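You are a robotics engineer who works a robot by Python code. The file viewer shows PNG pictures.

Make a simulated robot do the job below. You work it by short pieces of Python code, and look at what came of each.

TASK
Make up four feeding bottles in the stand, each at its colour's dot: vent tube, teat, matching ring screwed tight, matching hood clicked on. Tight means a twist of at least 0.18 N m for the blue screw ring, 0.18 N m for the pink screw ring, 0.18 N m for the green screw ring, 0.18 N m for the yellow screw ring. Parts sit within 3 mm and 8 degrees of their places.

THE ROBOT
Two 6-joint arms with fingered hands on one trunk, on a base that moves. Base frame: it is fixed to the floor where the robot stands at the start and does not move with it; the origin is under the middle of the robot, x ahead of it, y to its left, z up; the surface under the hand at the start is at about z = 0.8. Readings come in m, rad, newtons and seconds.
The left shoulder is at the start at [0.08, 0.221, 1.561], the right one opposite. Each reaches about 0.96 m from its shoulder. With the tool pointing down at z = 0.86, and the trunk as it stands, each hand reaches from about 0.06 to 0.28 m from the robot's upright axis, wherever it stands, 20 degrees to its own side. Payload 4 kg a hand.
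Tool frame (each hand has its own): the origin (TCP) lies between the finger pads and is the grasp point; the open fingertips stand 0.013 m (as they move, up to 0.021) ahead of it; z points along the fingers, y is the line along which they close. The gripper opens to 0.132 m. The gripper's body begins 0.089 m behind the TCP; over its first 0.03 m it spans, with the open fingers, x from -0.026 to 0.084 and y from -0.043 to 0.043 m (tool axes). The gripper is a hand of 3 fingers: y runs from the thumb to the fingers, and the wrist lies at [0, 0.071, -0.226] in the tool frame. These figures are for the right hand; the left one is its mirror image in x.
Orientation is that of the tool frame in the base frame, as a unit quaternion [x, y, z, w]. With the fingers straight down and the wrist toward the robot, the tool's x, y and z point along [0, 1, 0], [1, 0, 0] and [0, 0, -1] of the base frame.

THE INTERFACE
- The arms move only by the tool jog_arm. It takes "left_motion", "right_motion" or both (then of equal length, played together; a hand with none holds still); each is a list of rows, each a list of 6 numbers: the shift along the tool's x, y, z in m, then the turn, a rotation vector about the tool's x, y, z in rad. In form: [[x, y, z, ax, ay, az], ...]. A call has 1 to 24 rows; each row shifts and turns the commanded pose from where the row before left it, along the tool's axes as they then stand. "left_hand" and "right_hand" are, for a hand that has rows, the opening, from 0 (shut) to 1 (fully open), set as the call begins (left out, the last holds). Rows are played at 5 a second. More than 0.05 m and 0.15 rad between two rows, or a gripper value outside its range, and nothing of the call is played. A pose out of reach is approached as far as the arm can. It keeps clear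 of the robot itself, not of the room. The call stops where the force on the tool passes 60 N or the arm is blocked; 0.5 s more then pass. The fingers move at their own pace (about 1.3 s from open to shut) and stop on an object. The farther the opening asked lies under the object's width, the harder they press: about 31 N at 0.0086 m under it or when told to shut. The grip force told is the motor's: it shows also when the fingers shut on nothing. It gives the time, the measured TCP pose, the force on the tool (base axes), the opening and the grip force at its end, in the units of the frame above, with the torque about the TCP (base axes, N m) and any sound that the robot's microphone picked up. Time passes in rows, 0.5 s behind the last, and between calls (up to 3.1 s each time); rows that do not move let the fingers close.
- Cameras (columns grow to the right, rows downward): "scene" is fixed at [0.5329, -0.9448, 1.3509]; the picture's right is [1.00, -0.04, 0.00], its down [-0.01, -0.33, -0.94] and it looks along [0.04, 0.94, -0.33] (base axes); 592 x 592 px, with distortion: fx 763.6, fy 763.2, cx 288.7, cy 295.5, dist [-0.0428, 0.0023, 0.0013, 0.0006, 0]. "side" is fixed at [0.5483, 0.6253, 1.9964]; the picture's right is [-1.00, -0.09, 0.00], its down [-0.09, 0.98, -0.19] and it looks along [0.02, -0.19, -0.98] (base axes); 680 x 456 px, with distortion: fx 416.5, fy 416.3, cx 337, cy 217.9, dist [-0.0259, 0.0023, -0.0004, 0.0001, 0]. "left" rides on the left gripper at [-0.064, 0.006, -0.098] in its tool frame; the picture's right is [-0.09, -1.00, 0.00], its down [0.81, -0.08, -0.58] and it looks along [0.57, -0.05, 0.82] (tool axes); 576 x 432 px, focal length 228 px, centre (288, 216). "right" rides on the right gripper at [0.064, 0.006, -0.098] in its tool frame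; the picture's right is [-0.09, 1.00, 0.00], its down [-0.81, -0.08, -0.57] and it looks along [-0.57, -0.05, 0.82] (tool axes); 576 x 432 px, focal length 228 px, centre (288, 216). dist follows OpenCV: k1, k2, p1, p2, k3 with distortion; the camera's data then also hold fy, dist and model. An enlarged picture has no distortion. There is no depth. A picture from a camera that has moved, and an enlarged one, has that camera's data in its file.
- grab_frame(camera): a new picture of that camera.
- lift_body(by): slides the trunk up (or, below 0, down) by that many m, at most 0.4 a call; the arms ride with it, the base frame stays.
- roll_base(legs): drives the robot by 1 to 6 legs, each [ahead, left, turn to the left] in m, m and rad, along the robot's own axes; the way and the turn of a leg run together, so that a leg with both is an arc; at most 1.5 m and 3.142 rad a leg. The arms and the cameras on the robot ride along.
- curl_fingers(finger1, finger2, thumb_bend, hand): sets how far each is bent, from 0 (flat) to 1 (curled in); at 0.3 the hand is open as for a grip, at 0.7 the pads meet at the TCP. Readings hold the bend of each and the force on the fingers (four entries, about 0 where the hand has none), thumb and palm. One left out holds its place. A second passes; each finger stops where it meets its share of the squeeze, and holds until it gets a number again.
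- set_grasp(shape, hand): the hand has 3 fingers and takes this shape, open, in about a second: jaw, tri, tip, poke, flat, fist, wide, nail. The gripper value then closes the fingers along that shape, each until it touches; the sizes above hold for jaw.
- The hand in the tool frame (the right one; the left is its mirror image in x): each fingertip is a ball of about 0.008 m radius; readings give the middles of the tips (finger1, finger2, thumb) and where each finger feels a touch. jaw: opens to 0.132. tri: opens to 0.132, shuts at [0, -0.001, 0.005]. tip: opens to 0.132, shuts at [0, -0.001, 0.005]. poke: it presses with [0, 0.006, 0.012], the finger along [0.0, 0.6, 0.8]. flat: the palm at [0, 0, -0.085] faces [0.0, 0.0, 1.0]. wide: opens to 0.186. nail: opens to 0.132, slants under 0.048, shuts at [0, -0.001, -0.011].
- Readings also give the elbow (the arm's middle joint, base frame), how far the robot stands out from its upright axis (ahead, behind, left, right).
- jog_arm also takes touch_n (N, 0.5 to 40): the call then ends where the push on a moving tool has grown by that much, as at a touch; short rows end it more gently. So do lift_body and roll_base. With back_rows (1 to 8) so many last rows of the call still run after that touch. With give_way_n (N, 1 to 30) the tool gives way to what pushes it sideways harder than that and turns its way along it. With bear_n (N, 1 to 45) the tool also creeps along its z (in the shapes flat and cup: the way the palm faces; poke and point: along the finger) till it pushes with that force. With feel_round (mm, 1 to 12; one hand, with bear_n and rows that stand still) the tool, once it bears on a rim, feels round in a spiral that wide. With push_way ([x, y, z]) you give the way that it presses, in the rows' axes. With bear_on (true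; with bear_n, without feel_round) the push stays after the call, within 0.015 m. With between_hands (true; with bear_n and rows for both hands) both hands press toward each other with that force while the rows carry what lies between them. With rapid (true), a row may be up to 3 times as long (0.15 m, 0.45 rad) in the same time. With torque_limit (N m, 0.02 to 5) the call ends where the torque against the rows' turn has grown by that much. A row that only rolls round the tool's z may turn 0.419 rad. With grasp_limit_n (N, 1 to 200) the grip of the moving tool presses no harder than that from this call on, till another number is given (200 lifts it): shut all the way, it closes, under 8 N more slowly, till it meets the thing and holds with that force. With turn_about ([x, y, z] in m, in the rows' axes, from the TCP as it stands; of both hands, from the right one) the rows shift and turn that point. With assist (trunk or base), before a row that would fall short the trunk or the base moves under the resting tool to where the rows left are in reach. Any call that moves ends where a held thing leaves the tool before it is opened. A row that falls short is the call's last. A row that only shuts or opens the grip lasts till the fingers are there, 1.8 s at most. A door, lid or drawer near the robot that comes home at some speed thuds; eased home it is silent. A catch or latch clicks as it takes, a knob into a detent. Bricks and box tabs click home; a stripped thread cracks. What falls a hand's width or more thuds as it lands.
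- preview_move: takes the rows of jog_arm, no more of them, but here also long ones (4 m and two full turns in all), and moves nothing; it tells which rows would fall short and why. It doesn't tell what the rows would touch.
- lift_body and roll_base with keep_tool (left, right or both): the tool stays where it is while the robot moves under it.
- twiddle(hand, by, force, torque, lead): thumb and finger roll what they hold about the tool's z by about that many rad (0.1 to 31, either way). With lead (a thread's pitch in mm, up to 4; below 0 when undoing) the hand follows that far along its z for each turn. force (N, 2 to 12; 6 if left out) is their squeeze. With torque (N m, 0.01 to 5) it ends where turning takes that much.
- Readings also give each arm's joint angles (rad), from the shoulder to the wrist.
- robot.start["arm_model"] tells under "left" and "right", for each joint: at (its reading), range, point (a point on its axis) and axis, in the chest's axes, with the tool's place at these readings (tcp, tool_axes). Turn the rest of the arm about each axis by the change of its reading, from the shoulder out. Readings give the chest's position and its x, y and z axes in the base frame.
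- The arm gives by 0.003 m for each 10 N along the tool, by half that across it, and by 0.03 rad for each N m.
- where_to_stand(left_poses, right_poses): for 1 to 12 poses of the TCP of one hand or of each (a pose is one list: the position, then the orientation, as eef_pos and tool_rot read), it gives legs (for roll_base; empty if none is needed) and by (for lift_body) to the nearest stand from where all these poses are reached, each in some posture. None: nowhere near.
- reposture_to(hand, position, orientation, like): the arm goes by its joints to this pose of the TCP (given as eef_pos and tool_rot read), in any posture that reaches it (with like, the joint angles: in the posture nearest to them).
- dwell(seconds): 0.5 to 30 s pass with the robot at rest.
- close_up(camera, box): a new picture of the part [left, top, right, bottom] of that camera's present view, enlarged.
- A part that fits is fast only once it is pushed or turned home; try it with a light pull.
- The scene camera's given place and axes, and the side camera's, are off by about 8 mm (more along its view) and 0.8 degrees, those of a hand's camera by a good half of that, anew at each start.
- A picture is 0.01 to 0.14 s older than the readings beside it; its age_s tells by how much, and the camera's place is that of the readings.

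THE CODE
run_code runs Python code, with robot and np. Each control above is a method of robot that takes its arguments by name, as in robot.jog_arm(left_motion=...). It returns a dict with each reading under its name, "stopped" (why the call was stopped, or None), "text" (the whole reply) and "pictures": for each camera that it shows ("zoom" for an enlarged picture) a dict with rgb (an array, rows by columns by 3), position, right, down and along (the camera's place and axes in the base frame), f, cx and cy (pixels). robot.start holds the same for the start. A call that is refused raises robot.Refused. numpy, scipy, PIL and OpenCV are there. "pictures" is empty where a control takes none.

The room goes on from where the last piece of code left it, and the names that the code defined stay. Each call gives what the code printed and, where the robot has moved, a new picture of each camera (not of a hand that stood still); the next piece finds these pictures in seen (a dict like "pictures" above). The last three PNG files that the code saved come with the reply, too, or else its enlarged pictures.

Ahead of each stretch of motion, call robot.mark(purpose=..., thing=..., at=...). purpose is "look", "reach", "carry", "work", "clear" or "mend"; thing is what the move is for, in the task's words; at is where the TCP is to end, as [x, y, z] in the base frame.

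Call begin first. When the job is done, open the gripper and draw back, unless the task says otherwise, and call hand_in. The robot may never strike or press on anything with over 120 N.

Request:
begin()

```text
The code runs in /workdir/runs/start0.
time_s: 0.0
left_eef_pos: [0.2604, 0.7389, 1.0271]
left_tool_rot: [0.707, 0.707, -0.001, 0.0]
left_wrist_force: [0.0, 0.9, 0.2]
left_wrist_torque: [-0.02, 0.01, 0.0]
left_grip_width: 0.1319
left_grip_force: 0.1
left_shape: jaw
left_bend: [0.3, 0.3, 0.3]
left_finger forces: [0.0, 0.0, 0.0, 0.1, 0.1, 0.0]
left_fingertips: [[-0.0128, 0.0743, 0.0052], [0.0123, 0.0741, 0.0044], [-0.0005, -0.0744, 0.0042]]
left_joint angles: [1.122, 0.548, 0.0, 1.119, -0.665, -1.929, -1.278]
left_elbow: [0.179, 0.424, 1.2621]
right_eef_pos: [0.564, 0.0897, 1.0149]
right_tool_rot: [0.707, 0.707, 0.0, 0.0]
right_wrist_force: [-0.3, -0.2, -0.2]
right_wrist_torque: [0.01, -0.01, 0.03]
right_grip_width: 0.1319
right_grip_force: 0.0
right_shape: jaw
right_bend: [0.3, 0.3, 0.3]
right_finger forces: [0.0, 0.0, 0.1, 0.1, 0.0, 0.1]
right_fingertips: [[0.0122, 0.0744, 0.0041], [-0.0117, 0.074, 0.005], [0.0003, -0.0746, 0.0041]]
right_joint angles: [-0.51, 0.822, 0.0, 0.593, 0.356, -2.021, 0.564]
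right_elbow: [0.3427, -0.0744, 1.3335]
trunk travel left (down, up): [-0.814, 0.026]
robot x, y, heading: [-0.0004, 0.0002, 0.001]
stands out: [0.702, 0.29, 0.787, 0.315]
chest position: [0.0032, 0.0037, 1.562]
chest axes: [[1.0, 0.0, -0.0026], [0.0, 1.0, -0.0023], [0.0026, 0.0023, 1.0]]
at 0 s; pictures: scene, right, left, side
```

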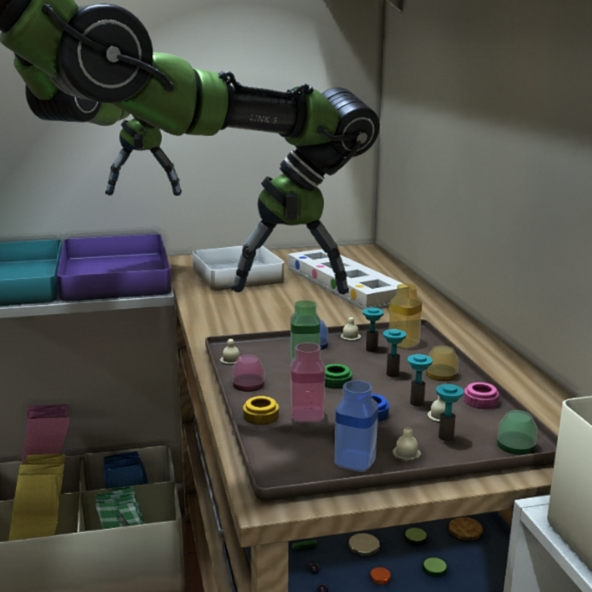

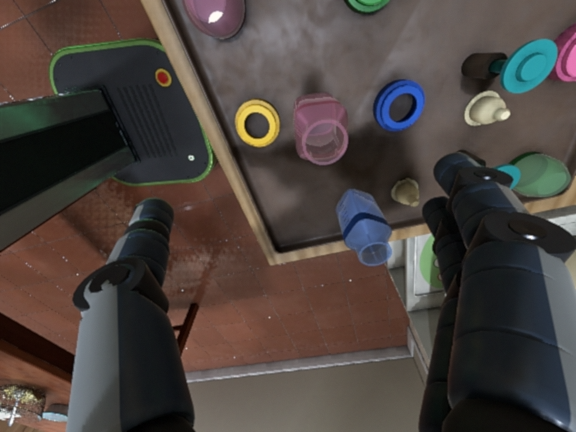

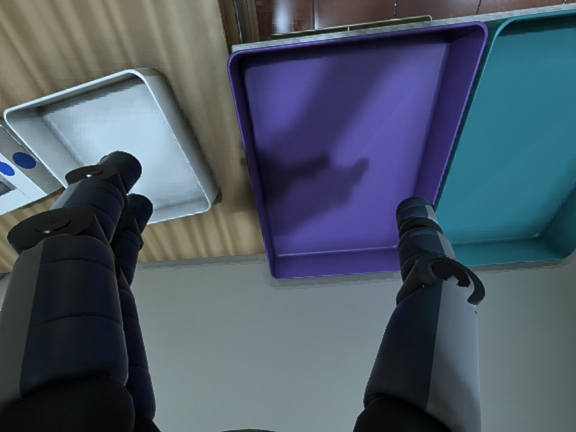

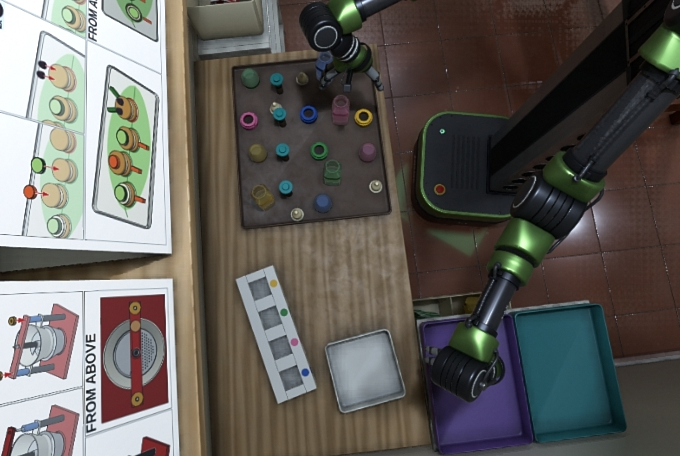

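```python
import numpy as np, cv2
from PIL import Image
print(robot.start.keys())
for k,v in robot.start['pictures'].items():
    print(k,{a:b for a,b in v.items() if a!='rgb'}, v['rgb'].shape)
print(robot.start['arm_model'])
r1=robot.close_up(camera='scene',box=[200,270,400,470])
r2=robot.close_up(camera='scene',box=[360,270,560,470])
r3=robot.close_up(camera='scene',box=[260,200,420,360])
print(r1['text'])
print({a:b for a,b in r1['pictures']['zoom'].items() if a!='rgb'}, r1['pictures']['zoom']['rgb'].shape)
```

```text
dict_keys(['stopped', 'text', 'time_s', 'left_eef_pos', 'left_tool_rot', 'left_wrist_force', 'left_wrist_torque', 'left_grip_width', 'left_grip_force', 'left_shape', 'left_bend', 'left_finger forces', 'left_fingertips', 'left_joint angles', 'left_elbow', 'right_eef_pos', 'right_tool_rot', 'right_wrist_force', 'right_wrist_torque', 'right_grip_width', 'right_grip_force', 'right_shape', 'right_bend', 'right_finger forces', 'right_fingertips', 'right_joint angles', 'right_elbow', 'trunk travel left (down, up)', 'robot x, y, heading', 'stands out', 'chest position', 'chest axes', 'pictures', 'arm_model'])
scene {'position': array([ 0.5329, -0.9448,  1.3509]), 'right': array([ 0.9992, -0.0389,  0.    ]), 'down': array([-0.0127, -0.3269, -0.945 ]), 'along': array([ 0.0367,  0.9443, -0.3271]), 'f': 763.6, 'cx': 288.7, 'cy': 295.5, 'fy': 763.2, 'dist': array([-0.0428,  0.0023,  0.0013,  0.0006,  0.    ]), 'model': 'radial', 'age_s': 0.115} (592, 592, 3)
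right {'position': array([0.5706, 0.1528, 1.1134]), 'right': array([ 9.957e-01, -9.280e-02,  8.000e-04]), 'down': array([-0.0762, -0.8129,  0.5774]), 'along': array([-0.053 , -0.5749, -0.8165]), 'f': 228.2, 'cx': 288.0, 'cy': 216.0, 'age_s': 0.115} (432, 576, 3)
left {'position': array([0.2663, 0.6741, 1.1264]), 'right': array([-0.9956, -0.0933,  0.0012]), 'down': array([-0.0757,  0.8153,  0.574 ]), 'along': array([-0.0545,  0.5714, -0.8188]), 'f': 228.2, 'cx': 288.0, 'cy': 216.0, 'age_s': 0.113} (432, 576, 3)
side {'position': array([0.5483, 0.6253, 1.9964]), 'right': array([-0.9962, -0.0872,  0.    ]), 'down': array([-0.0857,  0.9787, -0.1867]), 'along': array([ 0.0163, -0.186 , -0.9824]), 'f': 416.5, 'cx': 337.0, 'cy': 217.9, 'fy': 416.3, 'dist': array([-0.0259,  0.0023, -0.0004,  0.0001,  0.    ]), 'model': 'radial', 'age_s': 0.11} (456, 680, 3)
{'left': {'at': [1.12172, 0.54786, 0.0, 1.11841, -0.66497, -1.92772, -1.27706], 'range': [[-1.8675, 1.8675], [-1.15192, 2.16421], [0.0, 0.0], [0.03491, 2.56563], [-2.86234, 2.86234], [-2.00713, 2.00713], [-3.00197, 3.00197]], 'point': [[0.0757, 0.2171, 0.1044], [0.076, 0.2173, 0.0008], [0.1017, 0.2703, -0.095], [0.1756, 0.4231, -0.2988], [0.2246, 0.5245, -0.3258], [0.325, 0.733, -0.3029], [0.2803, 0.7332, -0.3568]], 'axis': [[-0.0026, -0.0023, 1.0], [0.9008, -0.4342, 0.0013], [0.0, 0.0, 0.0], [0.9008, -0.4342, 0.0013], [-0.432, -0.8965, -0.0983], [0.736, -0.2873, -0.613], [0.6394, -0.0026, 0.7689]], 'slides': [False, False, False, False, False, False, False], 'tcp': [0.2553, 0.7338, -0.5289], 'tool_axes': [[-0.0001, 1.0, 0.0035], [1.0, 0.0001, 0.0044], [0.0044, 0.0035, -1.0]]}, 'right': {'at': [-0.50876, 0.82188, 0.0, 0.59341, 0.35535, -2.02039, 0.56339], 'range': [[-1.8675, 1.8675], [-1.15192, 2.16421], [0.0, 0.0], [0.03491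, 2.56563], [-2.86234, 2.86234], [-2.00713, 2.00713], [-3.00197, 3.00197]], 'point': [[0.0758, -0.2246, 0.1034], [0.076, -0.2244, -0.0002], [0.1482, -0.1841, -0.0765], [0.339, -0.0775, -0.2267], [0.4285, -0.0276, -0.2808], [0.6292, 0.0844, -0.316], [0.5844, 0.0846, -0.3698]], 'axis': [[0.0026, 0.0023, -1.0], [0.4871, -0.8733, -0.0007], [0.0, 0.0, 0.0], [0.4871, -0.8733, -0.0007], [0.8632, 0.4816, -0.1515], [0.4105, -0.8442, -0.3446], [-0.6398, 0.0026, -0.7685]], 'slides': [False, False, False, False, False, False, False], 'tcp': [0.5594, 0.0852, -0.5419], 'tool_axes': [[-0.0001, 1.0, 0.0034], [1.0, 0.0001, 0.0039], [0.0039, 0.0034, -1.0]]}}
2.95 times; it has an f, cx and cy of its own
{'position': array([ 0.5329, -0.9448,  1.3509]), 'right': array([ 0.9992, -0.0389,  0.    ]), 'down': array([-0.0127, -0.3269, -0.945 ]), 'along': array([ 0.0367,  0.9443, -0.3271]), 'f': 2254.3, 'cx': 262.6, 'cy': 75.3, 'age_s': 0.115} (592, 592, 3)
at 0 s; pictures: 002_zoom.png, 003_zoom.png, 004_zoom.png
```

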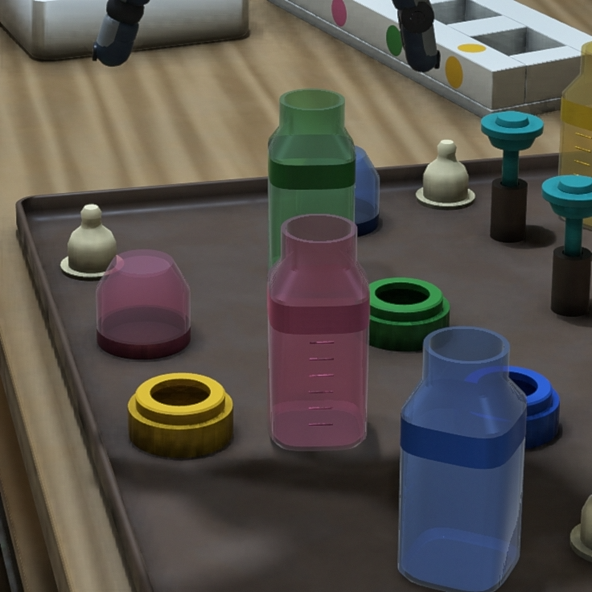

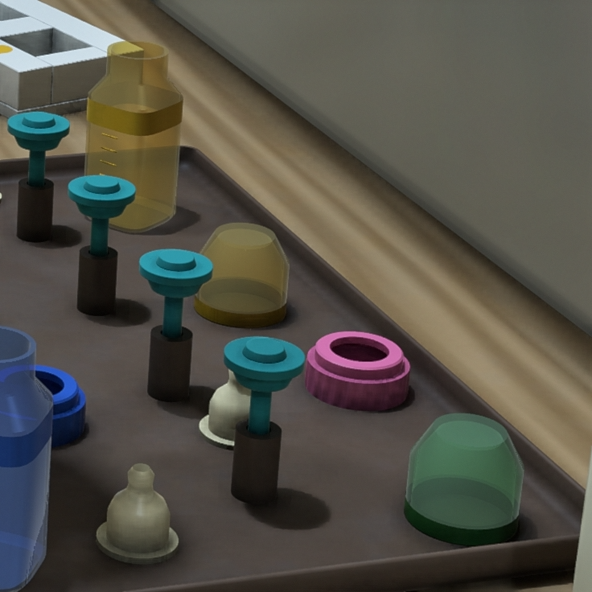

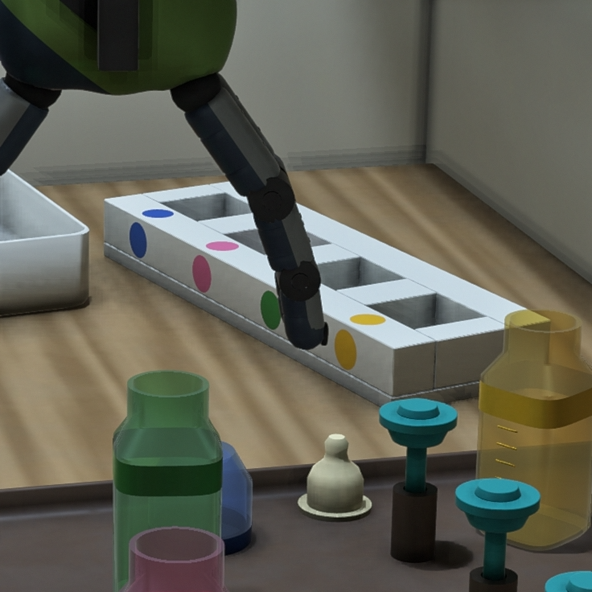

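```python
Z={}
Z['sc1']=r1['pictures']['zoom'];Z['sc2']=r2['pictures']['zoom'];Z['sc3']=r3['pictures']['zoom']
Z['sd1']=robot.close_up(camera='side',box=[220,50,400,240])['pictures']['zoom']
Z['sd2']=robot.close_up(camera='side',box=[220,250,380,420])['pictures']['zoom']
Z['r1']=robot.close_up(camera='right',box=[180,0,576,297])['pictures']['zoom']
for k in Z: print(k,Z[k]['rgb'].shape,Z[k]['f'],Z[k]['cx'],Z[k]['cy'])
```

```text
sc1 (592, 592, 3) 2254.3 262.6 75.3
sc2 (592, 592, 3) 2241.2 -209.5 76.1
sc3 (592, 592, 3) 2818.8 106.2 353.7
sd1 (455, 680, 3) 992.3 404.7 402.5
sd2 (455, 680, 3) 1103.8 438.9 -85.2
r1 (432, 576, 3) 331.9 157.1 314.2
at 0 s; pictures: 005_zoom.png, 006_zoom.png, 007_zoom.png
```

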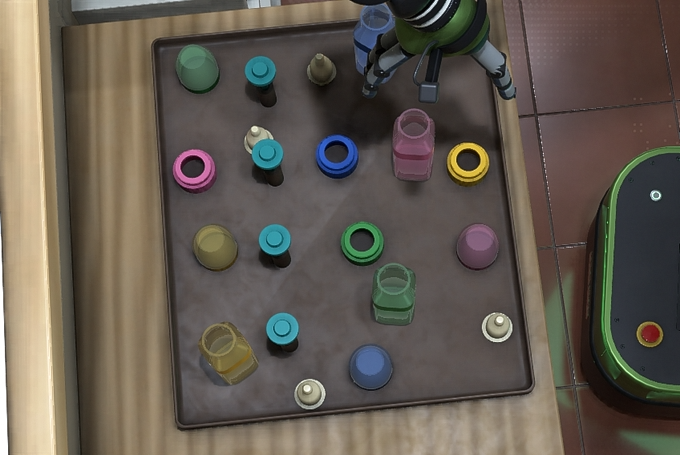

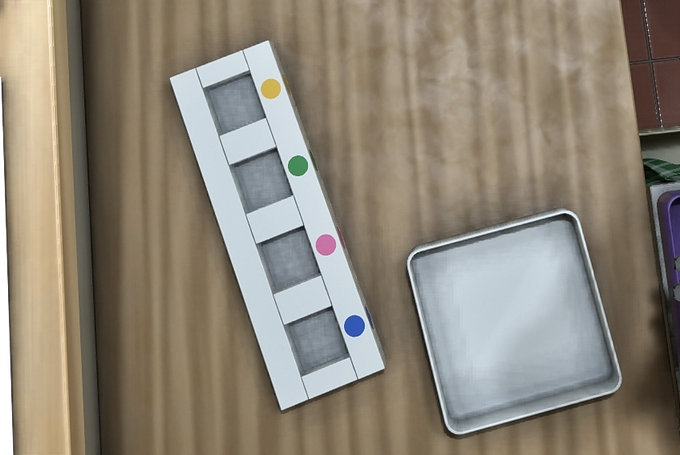

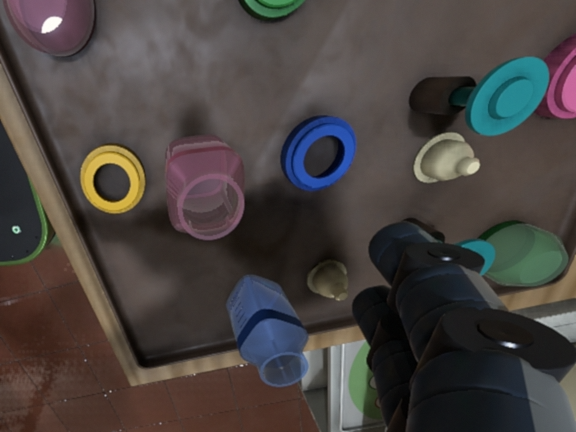

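```python
def zoom(cam,box):
    return robot.close_up(camera=cam,box=[int(b) for b in box])['pictures']['zoom']
Z['sc_a']=zoom('scene',[390,370,489,469])
Z['sc_b']=zoom('scene',[440,365,539,464])
Z['sc_c']=zoom('scene',[305,375,404,474])
```

```text
at 0 s; pictures: 008_zoom.png, 009_zoom.png, 010_zoom.png
```

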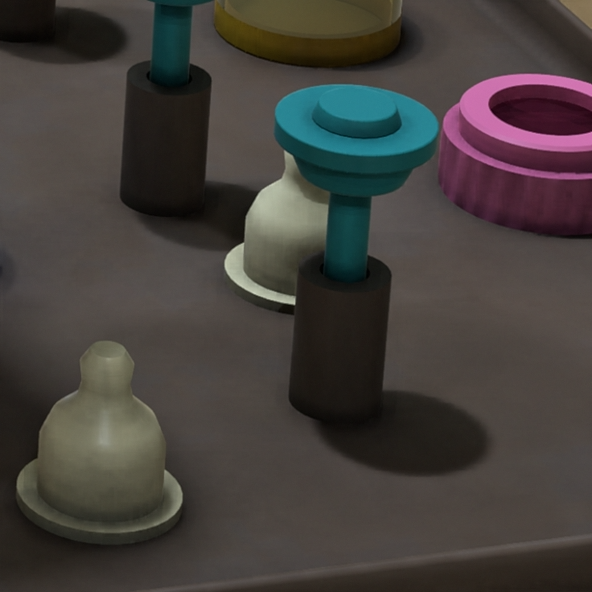

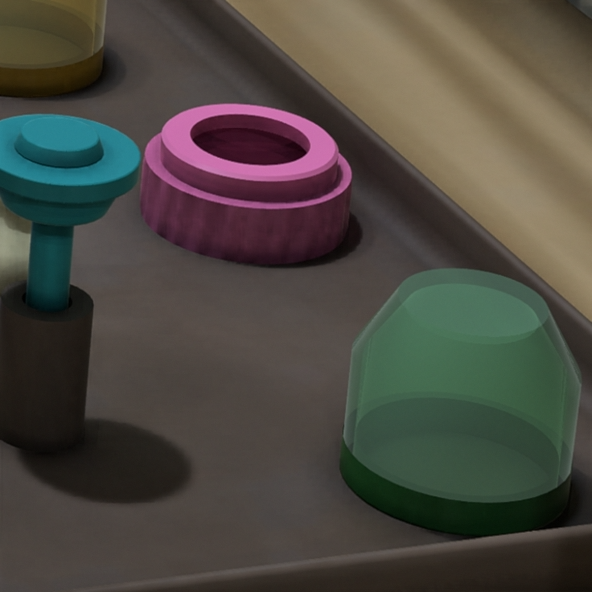

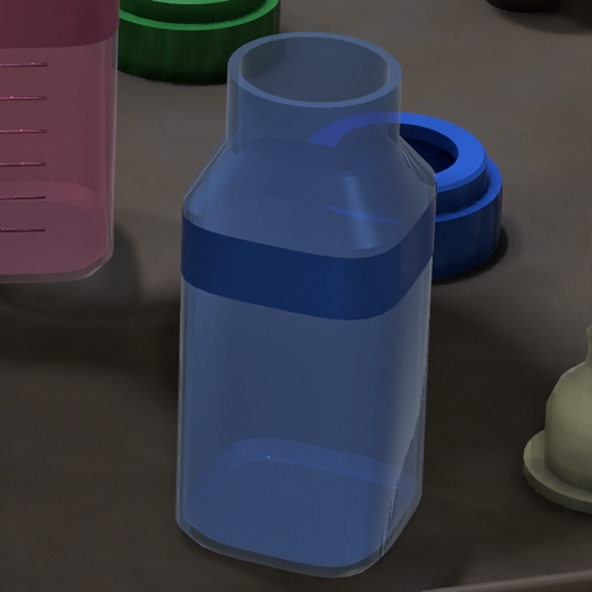

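```python
Z['sc_d']=zoom('scene',[205,330,304,429])
Z['sc_e']=zoom('scene',[275,332,374,431])
Z['sc_f']=zoom('scene',[335,275,434,374])
```

```text
at 0 s; pictures: 011_zoom.png, 012_zoom.png, 013_zoom.png
```

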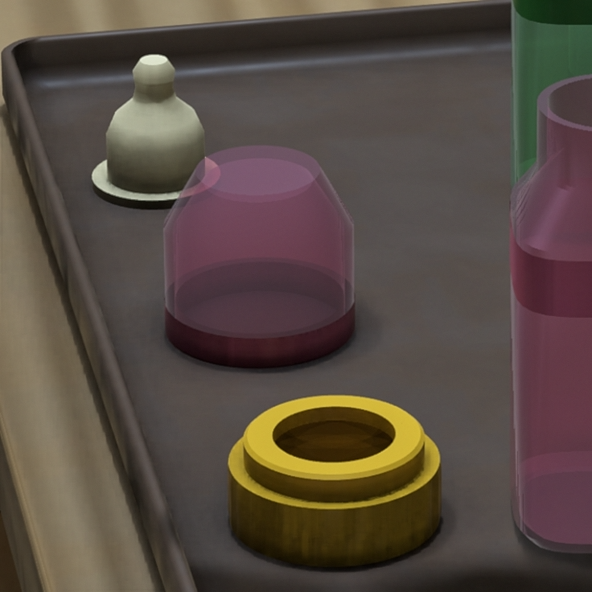

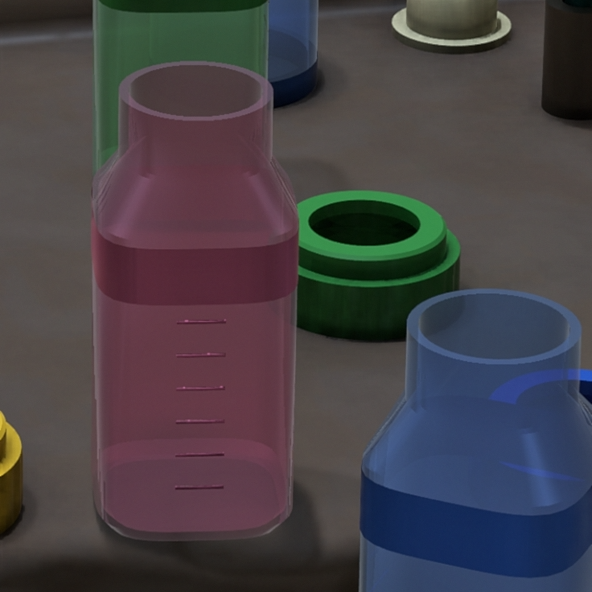

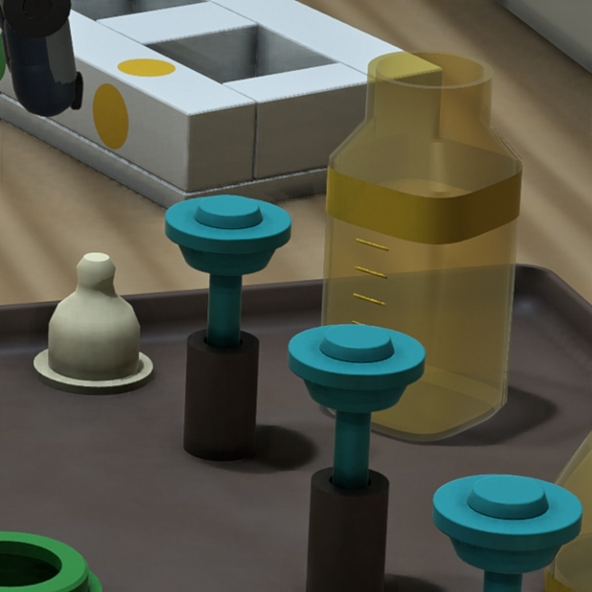

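```python
from scipy.spatial.transform import Rotation as Rot
from scipy.optimize import least_squares
def Rcam(p): return np.array([p['right'],p['down'],p['along']],float)
def orth(R):
    u,s,vt=np.linalg.svd(R); return u@vt
def proj(p,X):
    X=np.atleast_2d(np.array(X,float))
    c=(X-p['position'])@orth(Rcam(p)).T
    x=c[:,0]/c[:,2];y=c[:,1]/c[:,2]
    if 'dist' in p and p['dist'] is not None:
        k1,k2,p1,p2,k3=p['dist'];r2=x*x+y*y
        g=1+k1*r2+k2*r2**2+k3*r2**3
        x,y=x*g+2*p1*x*y+p2*(r2+2*x*x), y*g+p1*(r2+2*y*y)+2*p2*x*y
    return np.stack([p['f']*x+p['cx'],p.get('fy',p['f'])*y+p['cy']],1)
def ray(p,uv):
    x=(uv[0]-p['cx'])/p['f'];y=(uv[1]-p['cy'])/p.get('fy',p['f'])
    if 'dist' in p and p['dist'] is not None:
        x,y=cv2.undistortPoints(np.array([[[x,y]]],float),np.eye(3),np.array(p['dist']))[0,0]
    d=orth(Rcam(p)).T@np.array([x,y,1.]);return np.array(p['position'],float),d/np.linalg.norm(d)
def onz(p,uv,z):
    o,d=ray(p,uv);return o+d*(z-o[2])/d[2]
def tri(obs):
    A=np.zeros((3,3));b=np.zeros(3);rs=[]
    for p,uv in obs:
        o,d=ray(p,uv);M=np.eye(3)-np.outer(d,d);A+=M;b+=M@o;rs.append((o,M))
    X=np.linalg.solve(A,b)
    return X,[float(np.linalg.norm(M@(X-o))) for o,M in rs]
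np.set_printoptions(precision=4,suppress=True,linewidth=160)
Z['sd_a']=zoom('side',[230,60,343,136])
Z['sd_b']=zoom('side',[230,135,343,225])
Z['sd_c']=zoom('side',[295,90,408,220])
print(tri([(Z['sc_a'],(357,104)),(Z['sd1'],(260,68))]))
print(tri([(Z['sc_f'],(229,207)),(Z['sd1'],(283,327))]))
print(tri([(Z['sc_d'],(153,59)),(Z['sd1'],(499,321))]))
print(tri([(Z['sc_d'],(334,434)),(Z['sd1'],(468,160))]))
print(tri([(Z['sc_e'],(196,90)),(Z['sd1'],(414,124))]))
print(tri([(Z['sc3'],(158,213)),(Z['sd2'],(354,326))]))
print(tri([(Z['sc3'],(367,320)),(Z['sd2'],(270,89))]))
```

```text
(array([0.7879, 0.0115, 0.8789]), [0.008063338293734307, 0.008063338293734144])
(array([0.7254, 0.3353, 0.8772]), [0.009456312554863632, 0.00945631255486353])
(array([0.4711, 0.2972, 0.8402]), [0.008045165684660386, 0.008045165684660389])
(array([0.5232, 0.0863, 0.8241]), [0.007863548818595195, 0.007863548818595313])
(array([0.5928, 0.0869, 0.9126]), [0.008332648547155564, 0.008332648547155427])
(array([0.6258, 0.8299, 0.8329]), [0.010082359064016904, 0.010082359064016824])
(array([0.7359, 0.6036, 0.8321]), [0.008993253769996684, 0.008993253769996788])
at 0 s; pictures: 014_zoom.png, 015_zoom.png, 016_zoom.png
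```

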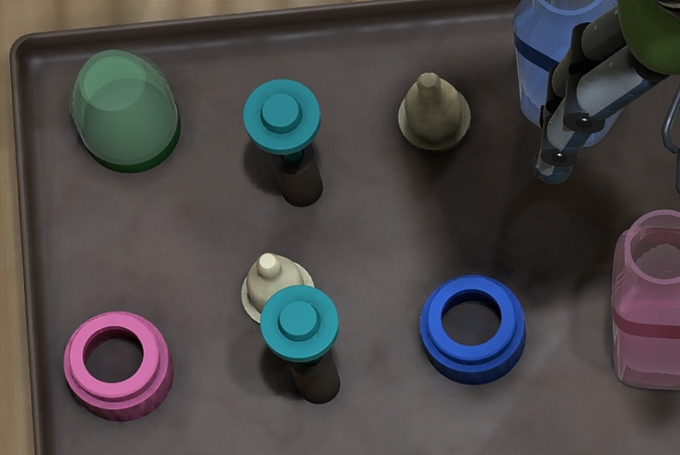

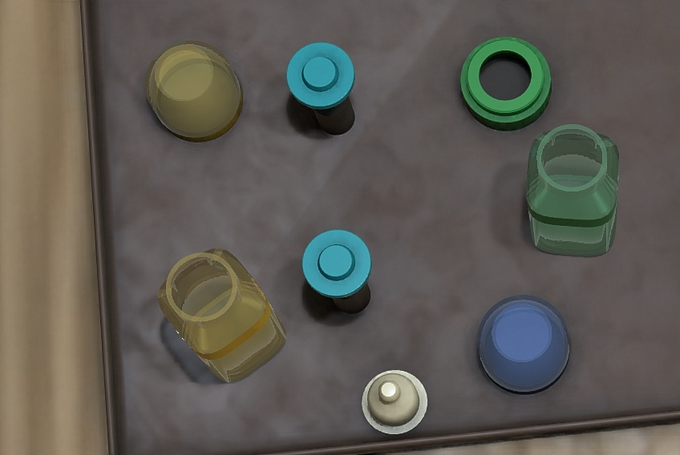

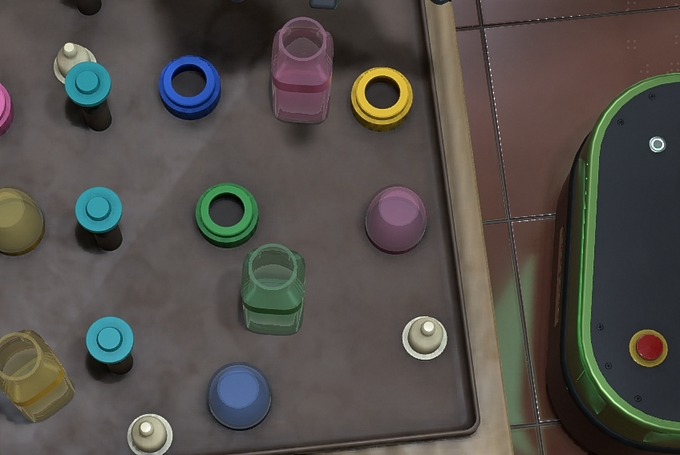

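```python
S=robot.start
def pose(r,h):
    return np.array(r[h+'_eef_pos'],float),Rot.from_quat(r[h+'_tool_rot']).as_matrix()
def tips(r,h):
    p,R=pose(r,h);return p+np.array(r[h+'_fingertips'])@R.T
def draw(p,pts=None,curves=None,name=None,scale=1,col=(255,0,0)):
    im=np.ascontiguousarray(p['rgb']).copy()
    if scale!=1: im=cv2.resize(im,None,fx=scale,fy=scale,interpolation=cv2.INTER_CUBIC)
    if pts is not None:
        for u in proj(p,pts):
            u=(u+0.5)*scale-0.5
            if np.all(np.abs(u)<1e4): cv2.drawMarker(im,(int(round(u[0])),int(round(u[1]))),col,cv2.MARKER_CROSS,9,1)
    for c in (curves or []):
        uv=(proj(p,c)+0.5)*scale-0.5
        for u in uv:
            if np.all(np.abs(u)<1e4): cv2.circle(im,(int(round(u[0]*16)),int(round(u[1]*16))),12,col,-1,cv2.LINE_AA,4)
    if name: Image.fromarray(im).save(name)
    return im
T=np.vstack([tips(S,'right'),tips(S,'left')])
print(T)
print(proj(S['pictures']['scene'],T));print(proj(S['pictures']['side'],T))
Z['sc_t1']=zoom('scene',[228,200,358,330])
Z['sc_t2']=zoom('scene',[95,115,194,214])
Z['sd_t1']=zoom('side',[300,40,413,116])
for k in ['sc_t1','sc_t2','sd_t1']: draw(Z[k],T,name=k+'.png')
```

```text
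[[0.6384 0.1019 1.0108]
 [0.638  0.078  1.0099]
 [0.4894 0.09   1.0108]
 [0.3347 0.7261 1.0218]
 [0.3345 0.7512 1.0226]
 [0.186  0.7384 1.023 ]]
[[333.4919 280.2314]
 [334.79   286.0338]
 [229.9247 284.0629]
 [169.3364 189.988 ]
 [170.459  187.4524]
 [102.6331 189.0858]]
[[319.8311  87.1307]
 [320.884   78.8404]
 [378.0367  87.5605]
 [427.4942 350.3908]
 [427.0905 361.9887]
 [493.266  361.7554]]
at 0 s; pictures: sc_t1.png, sc_t2.png, sd_t1.png
```

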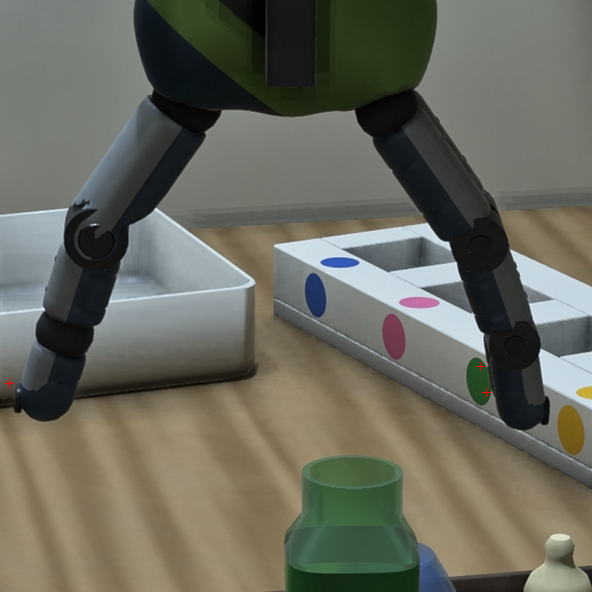

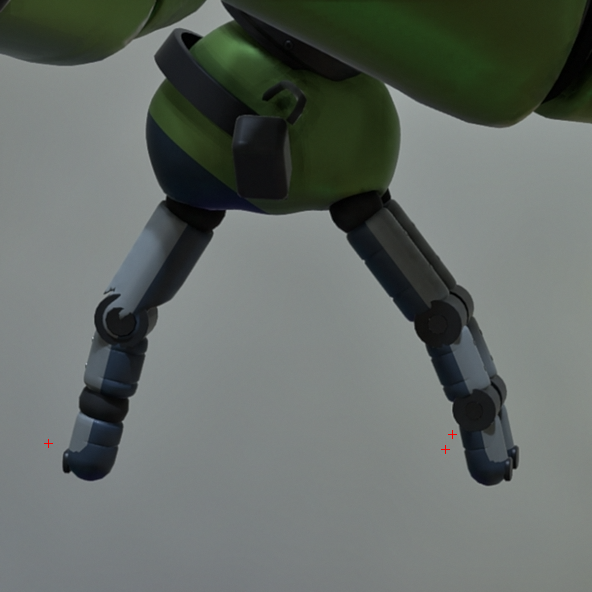

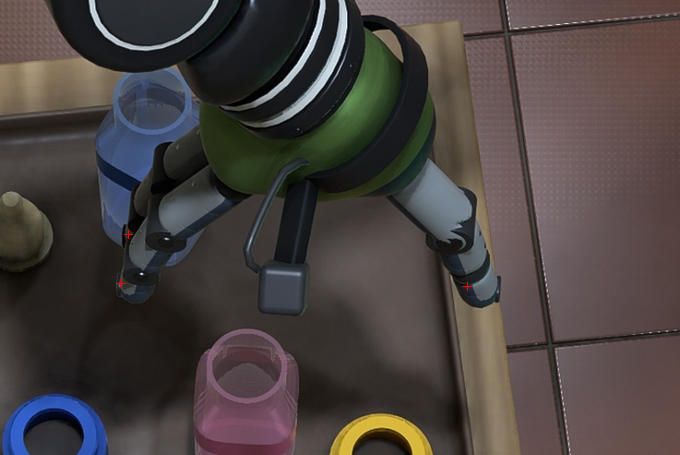

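```python
Z['r_a']=zoom('right',[220,50,440,215])
Z['r_b']=zoom('right',[420,20,576,137])
Z['l_a']=zoom('left',[0,60,220,225])
for k in ['r_a','r_b','l_a']: draw(Z[k],T,name=k+'.png')
```

```text
at 0 s; pictures: r_a.png, r_b.png, l_a.png
```

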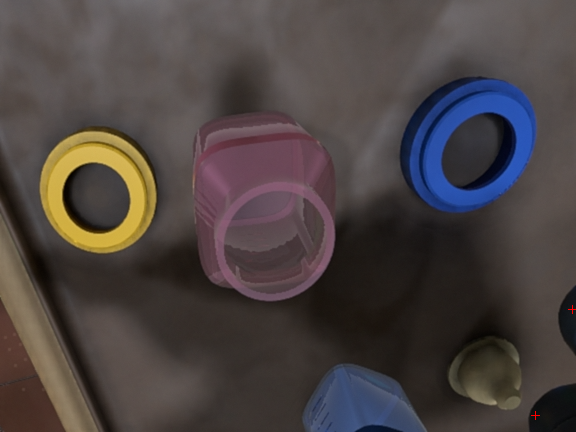

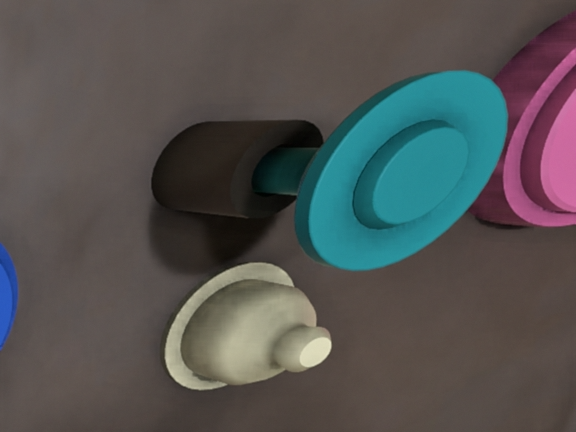

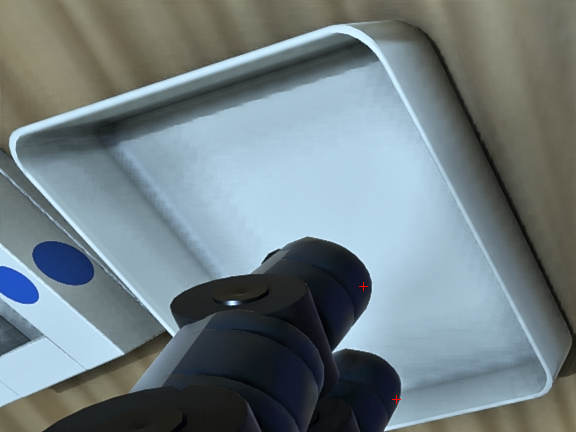

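```python
Z['sd_s1']=zoom('side',[215,258,328,334])
Z['sd_s2']=zoom('side',[235,332,348,408])
Z['sc_s1']=zoom('scene',[283,225,403,345])
```

```text
at 0 s; pictures: 023_zoom.png, 024_zoom.png, 025_zoom.png
```

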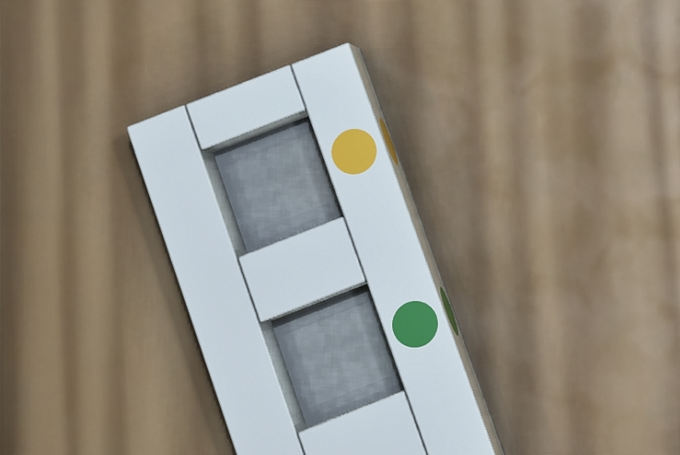

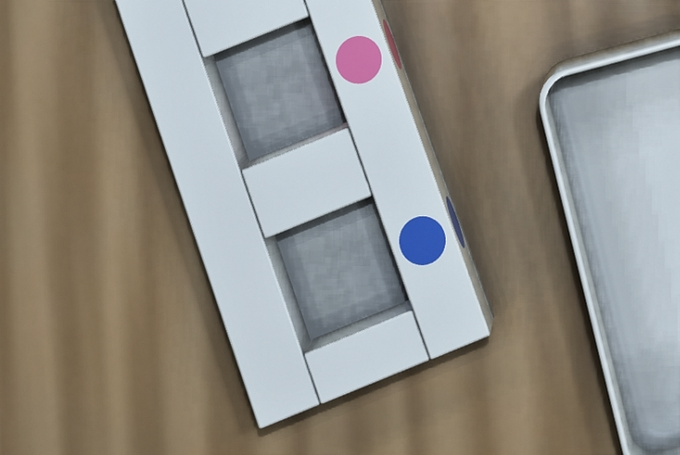

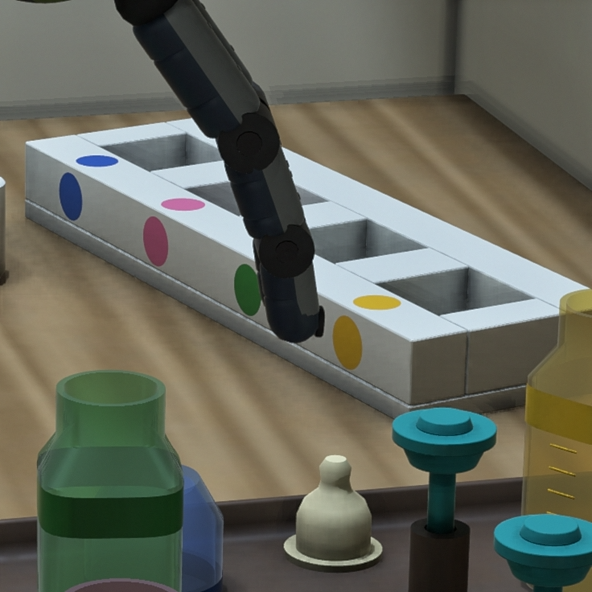

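```python
def camname(k): return {'sc':'scene','sd':'side'}.get(k[:2]) or {'r':'right','l':'left'}[k[0]]
CAL={c:np.zeros(6) for c in ['scene','side','right','left']}
def corr(p,cam,cal=None):
    c=(cal or CAL)[cam];R=orth(Rcam(p));q=dict(p)
    q['position']=np.array(p['position'])+R.T@c[:3]
    R2=Rot.from_rotvec(c[3:]).as_matrix().T@R
    q['right'],q['down'],q['along']=R2
    return q
def C(k): return corr(Z[k],camname(k))
OBS={
'V1':[('sc_a',357,104),('sd_a',281,111)],
'V2':[('sc_f',508,489),('sd_a',298,319),('r_b',419,171)],
'V3':[('sc_f',357,338),('sd_b',320,72)],
'V4':[('sc_f',229,207),('sd_b',336,261)],
'T1':[('sc_a',107,350),('sd_a',428,79),('r_a',509,402)],
'T2':[('sd_a',267,260),('r_b',315,352)],
'T3':[('sc_f',96,257),('sd_b',388,390)],
'T4':[('sc_d',153,59),('sd_c',428,327)],
'Rp':[('sc_b',250,139),('sd_a',114,355)],
'Rb':[('sd_a',471,316),('r_a',479,150)],
'Ry':[('sc_d',334,434),('sd_c',383,93),('r_a',96,197)],
'Rg':[('sc_e',364,221),('sd_b',505,75)],
'Bb':[('sc_c',315,69),('sd_t1',153,100),('r1',284,368)],
'Bp':[('sc_e',196,91),('sd_t1',248,364),('r_a',275,240)],
'Bg':[('sc_s1',111,387),('sd_b',572,157)],
'By':[('sc_f',430,70),('sd_b',202,286)],
'Sdy':[('sc_s1',377,302),('sd_s1',353.5,151.5)],
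'Sdp':[('sc_s1',183,204),('sd_s2',358.5,60)],
'Sdb':[('sc_s1',96.5,160.5),('sd_s2',422,240.5),('l_a',14,285)],
'Sc1':[('sc_s1',411,341),('sd_s1',349,43)],
'Sc2':[('sc_s1',25,143),('sd_s2',489,336),('l_a',83,371)],
'Sy1':[('sc_s1',435,317),('sd_s1',305,110)],
'Sy2':[('sc_s1',533,298),('sd_s1',201,149)],
'Sy3':[('sc_s1',468,267),('sd_s1',239,257)],
}
KN=[('sc_t1',46,396,T[2],2),('sc_t1',518,404,T[1],2),('sc_t2',92,461,T[5],2),('sc_t2',488,466,T[3],2),('sd_t1',478,290,T[2],2),('sd_t1',136,287,T[0],2.5)]
names=list(OBS);cams=list(CAL)
X0=np.array([tri([(Z[k],(u,v)) for k,u,v in OBS[n]])[0] for n in names])
def res(x,verbose=False):
    cal={c:x[6*i:6*i+6] for i,c in enumerate(cams)}
    X=x[24:].reshape(-1,3);out=[]
    P={k:corr(Z[k],camname(k),cal) for k in Z}
    for n,Xn in zip(names,X):
        for k,u,v in OBS[n]:
            e=proj(P[k],Xn)[0]-(u,v);out+=list(e/1.0)
            if verbose and np.abs(e).max()>1.2: print(n,k,e)
    for k,u,v,Xk,s in KN:
        e=proj(P[k],Xk)[0]-(u,v);out+=list(e/s)
        if verbose: print('kn',k,e)
    for g in 'VTRBS':
        zs=np.array([Xn[2] for n,Xn in zip(names,X) if n[0]==g]);out+=list((zs-zs.mean())/0.0002)
    for c in cams:
        s=1 if c in('scene','side') else .6
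        out+=list(cal[c][:3]/(np.array([.005,.005,.01])*s))+list(cal[c][3:]/(.009*s))
    return np.array(out)
sol=least_squares(res,np.r_[np.zeros(24),X0.ravel()],x_scale=0.001)
res(sol.x,True)
for i,c in enumerate(cams): CAL[c]=sol.x[6*i:6*i+6].copy();print(c,CAL[c])
PT=dict(zip(names,sol.x[24:].reshape(-1,3)))
cov=np.linalg.inv(sol.jac.T@sol.jac);sd=np.sqrt(np.diag(cov))[24:].reshape(-1,3)
for n,s in zip(names,sd): print(n,PT[n],s)
print(sol.cost)
```

```text
T1 sd_a [ 1.5494 -0.0057]
Ry sd_c [-0.1523 -1.5773]
Sdb sc_s1 [-4.4641  3.141 ]
Sdb sd_s2 [5.4073 0.7583]
Sdb l_a [-10.8406   6.8621]
Sc2 sc_s1 [ 5.3629 -2.7496]
Sc2 sd_s2 [-5.3424 -0.5214]
Sc2 l_a [12.425 -7.401]
Sy1 sc_s1 [ 1.5336 -1.5527]
Sy1 sd_s1 [ 1.6773 -0.0982]
Sy2 sc_s1 [1.2701 0.3446]
Sy2 sd_s1 [1.3026 0.4923]
kn sc_t1 [-0.1729 -1.6371]
kn sc_t1 [1.5657 1.5244]
kn sc_t2 [-1.444 -1.471]
kn sc_t2 [-2.3389  1.8279]
kn sd_t1 [ 0.8903 -0.2409]
kn sd_t1 [0.6606 1.0342]
scene [-0.008   0.0019 -0.0068  0.0053 -0.0027 -0.0048]
side [-0.0042  0.0054 -0.0109  0.0033 -0.0022  0.0013]
right [-0.0042  0.0022  0.0044  0.0042 -0.0059 -0.0059]
left [ 0.014  -0.0016  0.0008  0.034   0.011  -0.0287]
V1 [0.7873 0.0149 0.8835] [0.0008 0.001  0.0007]
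V2 [0.7663 0.1235 0.8835] [0.0008 0.0009 0.0007]
V3 [0.7451 0.2316 0.8834] [0.0008 0.001  0.0007]
V4 [0.7242 0.3401 0.8834] [0.0008 0.0011 0.0007]
T1 [ 0.7215 -0.0311  0.8443] [0.0007 0.001  0.0008]
T2 [0.7935 0.0752 0.8443] [0.0009 0.0009 0.0008]
T3 [0.6922 0.4024 0.8442] [0.0008 0.0012 0.0008]
T4 [0.4675 0.2977 0.8443] [0.0005 0.0011 0.0008]
Rp [0.8685 0.1256 0.8279] [0.0011 0.001  0.0008]
Rb [0.6892 0.0896 0.8279] [0.0007 0.0009 0.0009]
Ry [0.5206 0.0858 0.8278] [0.0005 0.0008 0.0008]
Rg [0.6452 0.2047 0.8279] [0.0006 0.001  0.0008]
Bb [ 0.6481 -0.0477  0.9169] [0.0005 0.0009 0.0006]
Bp [0.5904 0.0869 0.9169] [0.0004 0.0008 0.0006]
Bg [0.5979 0.2805 0.917 ] [0.0005 0.001  0.0006]
By [0.7889 0.3689 0.917 ] [0.001  0.0011 0.0006]
Sdy [0.7335 0.608  0.8399] [0.0011 0.0017 0.001 ]
Sdp [0.6595 0.7595 0.8399] [0.0011 0.0022 0.001 ]
Sdb [0.6202 0.8351 0.8389] [0.0011 0.0024 0.001 ]
Sc1 [0.7417 0.5577 0.8397] [0.0011 0.0016 0.001 ]
Sc2 [0.591  0.8724 0.8407] [0.001  0.0026 0.001 ]
Sy1 [0.7574 0.5906 0.8397] [0.0012 0.0016 0.001 ]
Sy2 [0.8037 0.613  0.8398] [0.0013 0.0017 0.001 ]
Sy3 [0.781  0.6602 0.8397] [0.0013 0.0018 0.001 ]
342.7606017054707
at 0 s; pictures: none, as the robot has not moved
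```

```python
OBS['Sc2'][2]=('l_a',122,355)
sol=least_squares(res,np.r_[np.zeros(24),X0.ravel()],x_scale=0.001)
res(sol.x,True)
for i,c in enumerate(cams): CAL[c]=sol.x[6*i:6*i+6].copy();print(c,CAL[c])
PT=dict(zip(names,sol.x[24:].reshape(-1,3)))
for n in names: print(n,PT[n])
print(sol.cost)
def rz(k,uv,ax):
    # radius and height of silhouette point seen at uv, about a vertical axis
    o,d=ray(C(k),uv);t=((ax[:2]-o[:2])@d[:2])/(d[:2]@d[:2]);X=o+t*d
    return np.array([np.linalg.norm(X[:2]-ax[:2]),X[2]])
def prof(k,n,pairs):
    for nm,a,b in pairs:
        A=rz(k,a,PT[n]);B=rz(k,b,PT[n]);print(n,nm,'dia %.1f z %.4f'%((A[0]+B[0])*1000,(A[1]+B[1])/2))
prof('sc_a','V1',[('disc top',(275,118),(438,125)),('disc bot',(275,135),(437,143)),('boss',(313,112),(401,116)),('plug',(296,166),(411,172)),('tube',(328,220),(369,222)),('post top',(298,268),(391,272)),('post bot',(290,396),(382,402))])
prof('sc_a','T1',[('flange top',(17,487),(183,495)),('flange bot',(17,499),(182,507)),('dome bot',(38,484),(164,490)),('dome',(39,444),(166,450)),('neck',(83,388),(131,390)),('nip',(80,365),(134,367))])
prof('sc_d','Ry',[('top',(246,433),(424,435)),('hole',(273,433),(394,435)),('step',(244,459),(426,461)),('skirt top',(228,462),(441,464)),('skirt bot',(230,520),(441,522))])
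prof('sc_e','Bp',[('top',(119,90),(273,92)),('in',(131,90),(261,92)),('neck bot',(119,150),(273,152)),('band top',(92,212),(299,214)),('band bot',(93,268),(298,270)),('bot',(95,505),(293,507))])
```

```text
T1 sd_a [ 1.6385 -0.058 ]
Ry sd_c [-0.1832 -1.522 ]
Bp sd_t1 [-0.6146  1.251 ]
Sdb sc_s1 [-0.1498  1.4209]
Sy1 sc_s1 [ 1.5222 -1.5274]
Sy1 sd_s1 [ 1.6662 -0.0927]
Sy2 sc_s1 [1.2931 0.3258]
Sy2 sd_s1 [1.328  0.4935]
kn sc_t1 [-1.1619 -1.3616]
kn sc_t1 [1.6319 1.9387]
kn sc_t2 [ 0.0261 -2.0075]
kn sc_t2 [-0.5805  1.3029]
kn sd_t1 [1.2579 0.1355]
kn sd_t1 [0.414  0.8135]
scene [-0.0059  0.0018 -0.0043  0.0053 -0.0045 -0.0051]
side [-0.0028  0.0038 -0.0094  0.0023 -0.0029 -0.0006]
right [-0.0042  0.0021  0.0045  0.0044 -0.0052 -0.0072]
left [ 0.0023  0.0007  0.0052  0.0002  0.0036 -0.0015]
V1 [0.787  0.0157 0.8838]
V2 [0.7659 0.124  0.8838]
V3 [0.7446 0.2317 0.8836]
V4 [0.7236 0.34   0.8836]
T1 [ 0.7214 -0.0304  0.8447]
T2 [0.7931 0.0759 0.8447]
T3 [0.6914 0.4022 0.8446]
T4 [0.4675 0.2973 0.8446]
Rp [0.8679 0.1263 0.8282]
Rb [0.6891 0.09   0.8283]
Ry [0.5208 0.086  0.8282]
Rg [0.645  0.2049 0.8283]
Bb [ 0.6483 -0.0471  0.9171]
Bp [0.5905 0.0871 0.9172]
Bg [0.5976 0.2803 0.9173]
By [0.7881 0.3689 0.9172]
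Sdy [0.7323 0.6075 0.8402]
Sdp [0.6582 0.7587 0.8401]
Sdb [0.621  0.8341 0.8401]
Sc1 [0.7406 0.5574 0.84  ]
Sc2 [0.5872 0.8714 0.84  ]
Sy1 [0.7562 0.5902 0.8399]
Sy2 [0.8024 0.6127 0.8401]
Sy3 [0.7796 0.6598 0.84  ]
29.60536306373008
V1 disc top dia 37.7 z 0.8795
V1 disc bot dia 37.5 z 0.8749
V1 boss dia 20.3 z 0.8813
V1 plug dia 26.7 z 0.8670
V1 tube dia 9.6 z 0.8531
V1 post top dia 21.8 z 0.8401
V1 post bot dia 21.8 z 0.8053
T1 flange top dia 38.0 z 0.8082
T1 flange bot dia 37.8 z 0.8051
T1 dome bot dia 28.8 z 0.8092
T1 dome dia 29.0 z 0.8197
T1 neck dia 10.9 z 0.8347
T1 nip dia 12.2 z 0.8406
Ry top dia 44.8 z 0.8285
Ry hole dia 30.4 z 0.8284
Ry step dia 45.9 z 0.8212
Ry skirt top dia 53.7 z 0.8205
Ry skirt bot dia 53.4 z 0.8041
Bp top dia 37.9 z 0.9173
Bp in dia 32.0 z 0.9172
Bp neck bot dia 38.1 z 0.9013
Bp band top dia 51.4 z 0.8847
Bp band bot dia 51.1 z 0.8694
Bp bot dia 50.3 z 0.8034
at 0 s; pictures: none, as the robot has not moved
```

```python
sd0=corr(S['pictures']['side'],'side');sc0=corr(S['pictures']['scene'],'scene')
print('table back',onz(C('sd1'),(64,30),.8),onz(C('sd1'),(80,450),.8),onz(C('sd2'),(100,450),.8))
print('table front',onz(C('sd1'),(506,8),.8),onz(C('sd1'),(566,450),.8),onz(sd0,(430,448),.8))
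print('table far corner',onz(sc0,(373,244),.8),onz(sc0,(172,257),.8))
print('tray',[onz(C('sd1'),u,.815) for u in [(152,40),(176,428),(535,392)]])
print('white tray',[onz(C('sd2'),u,.84) for u in [(408,252),(575,208),(622,388),(450,436)]])
print('purple', tri([(sd0,(421,322)),(sc0,(168,268))]), tri([(sd0,(512,314)),(sc0,(60,276))]))
for z in (1.35,1.4,1.45,1.5): print('shelf',z,onz(sd0,(186,60),z),onz(sd0,(200,400),z))
Z['sc_top']=zoom('scene',[340,0,592,252])
Z['sd_all']=zoom('side',[380,60,680,456])
Z['sd_sh']=zoom('side',[0,0,330,456])
```

```text
table back [ 1.0719 -0.0639  0.8   ] [0.9658 0.4944 0.8   ] [0.8689 0.983  0.8   ]
table front [ 0.4868 -0.1473  0.8   ] [0.3724 0.4419 0.8   ] [0.2701 1.0053 0.8   ]
table far corner [0.8327 1.1103 0.8   ] [0.2857 0.9895 0.8   ]
tray [array([ 0.9478, -0.051 ,  0.815 ]), array([0.8483, 0.459 , 0.815 ]), array([0.4165, 0.3761, 0.815 ])]
white tray [array([0.574 , 0.7579, 0.84  ]), array([0.408 , 0.6997, 0.84  ]), array([0.3503, 0.8683, 0.84  ]), array([0.5165, 0.9278, 0.84  ])]
purple (array([0.3198, 0.6744, 0.8635]), [0.0049160726955132395, 0.004916072695513176]) (array([0.084 , 0.6335, 0.8613]), [0.002773608773515148, 0.002773608773515318])
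shelf 1.35 [0.8503 0.2496 1.35  ] [0.7424 0.7988 1.35  ]
shelf 1.4 [0.8274 0.2788 1.4   ] [0.7277 0.786  1.4   ]
shelf 1.45 [0.8046 0.3079 1.45  ] [0.7131 0.7732 1.45  ]
shelf 1.5 [0.7817 0.337  1.5   ] [0.6984 0.7604 1.5   ]
at 0 s; pictures: 026_zoom.png, 027_zoom.png, 028_zoom.png
```

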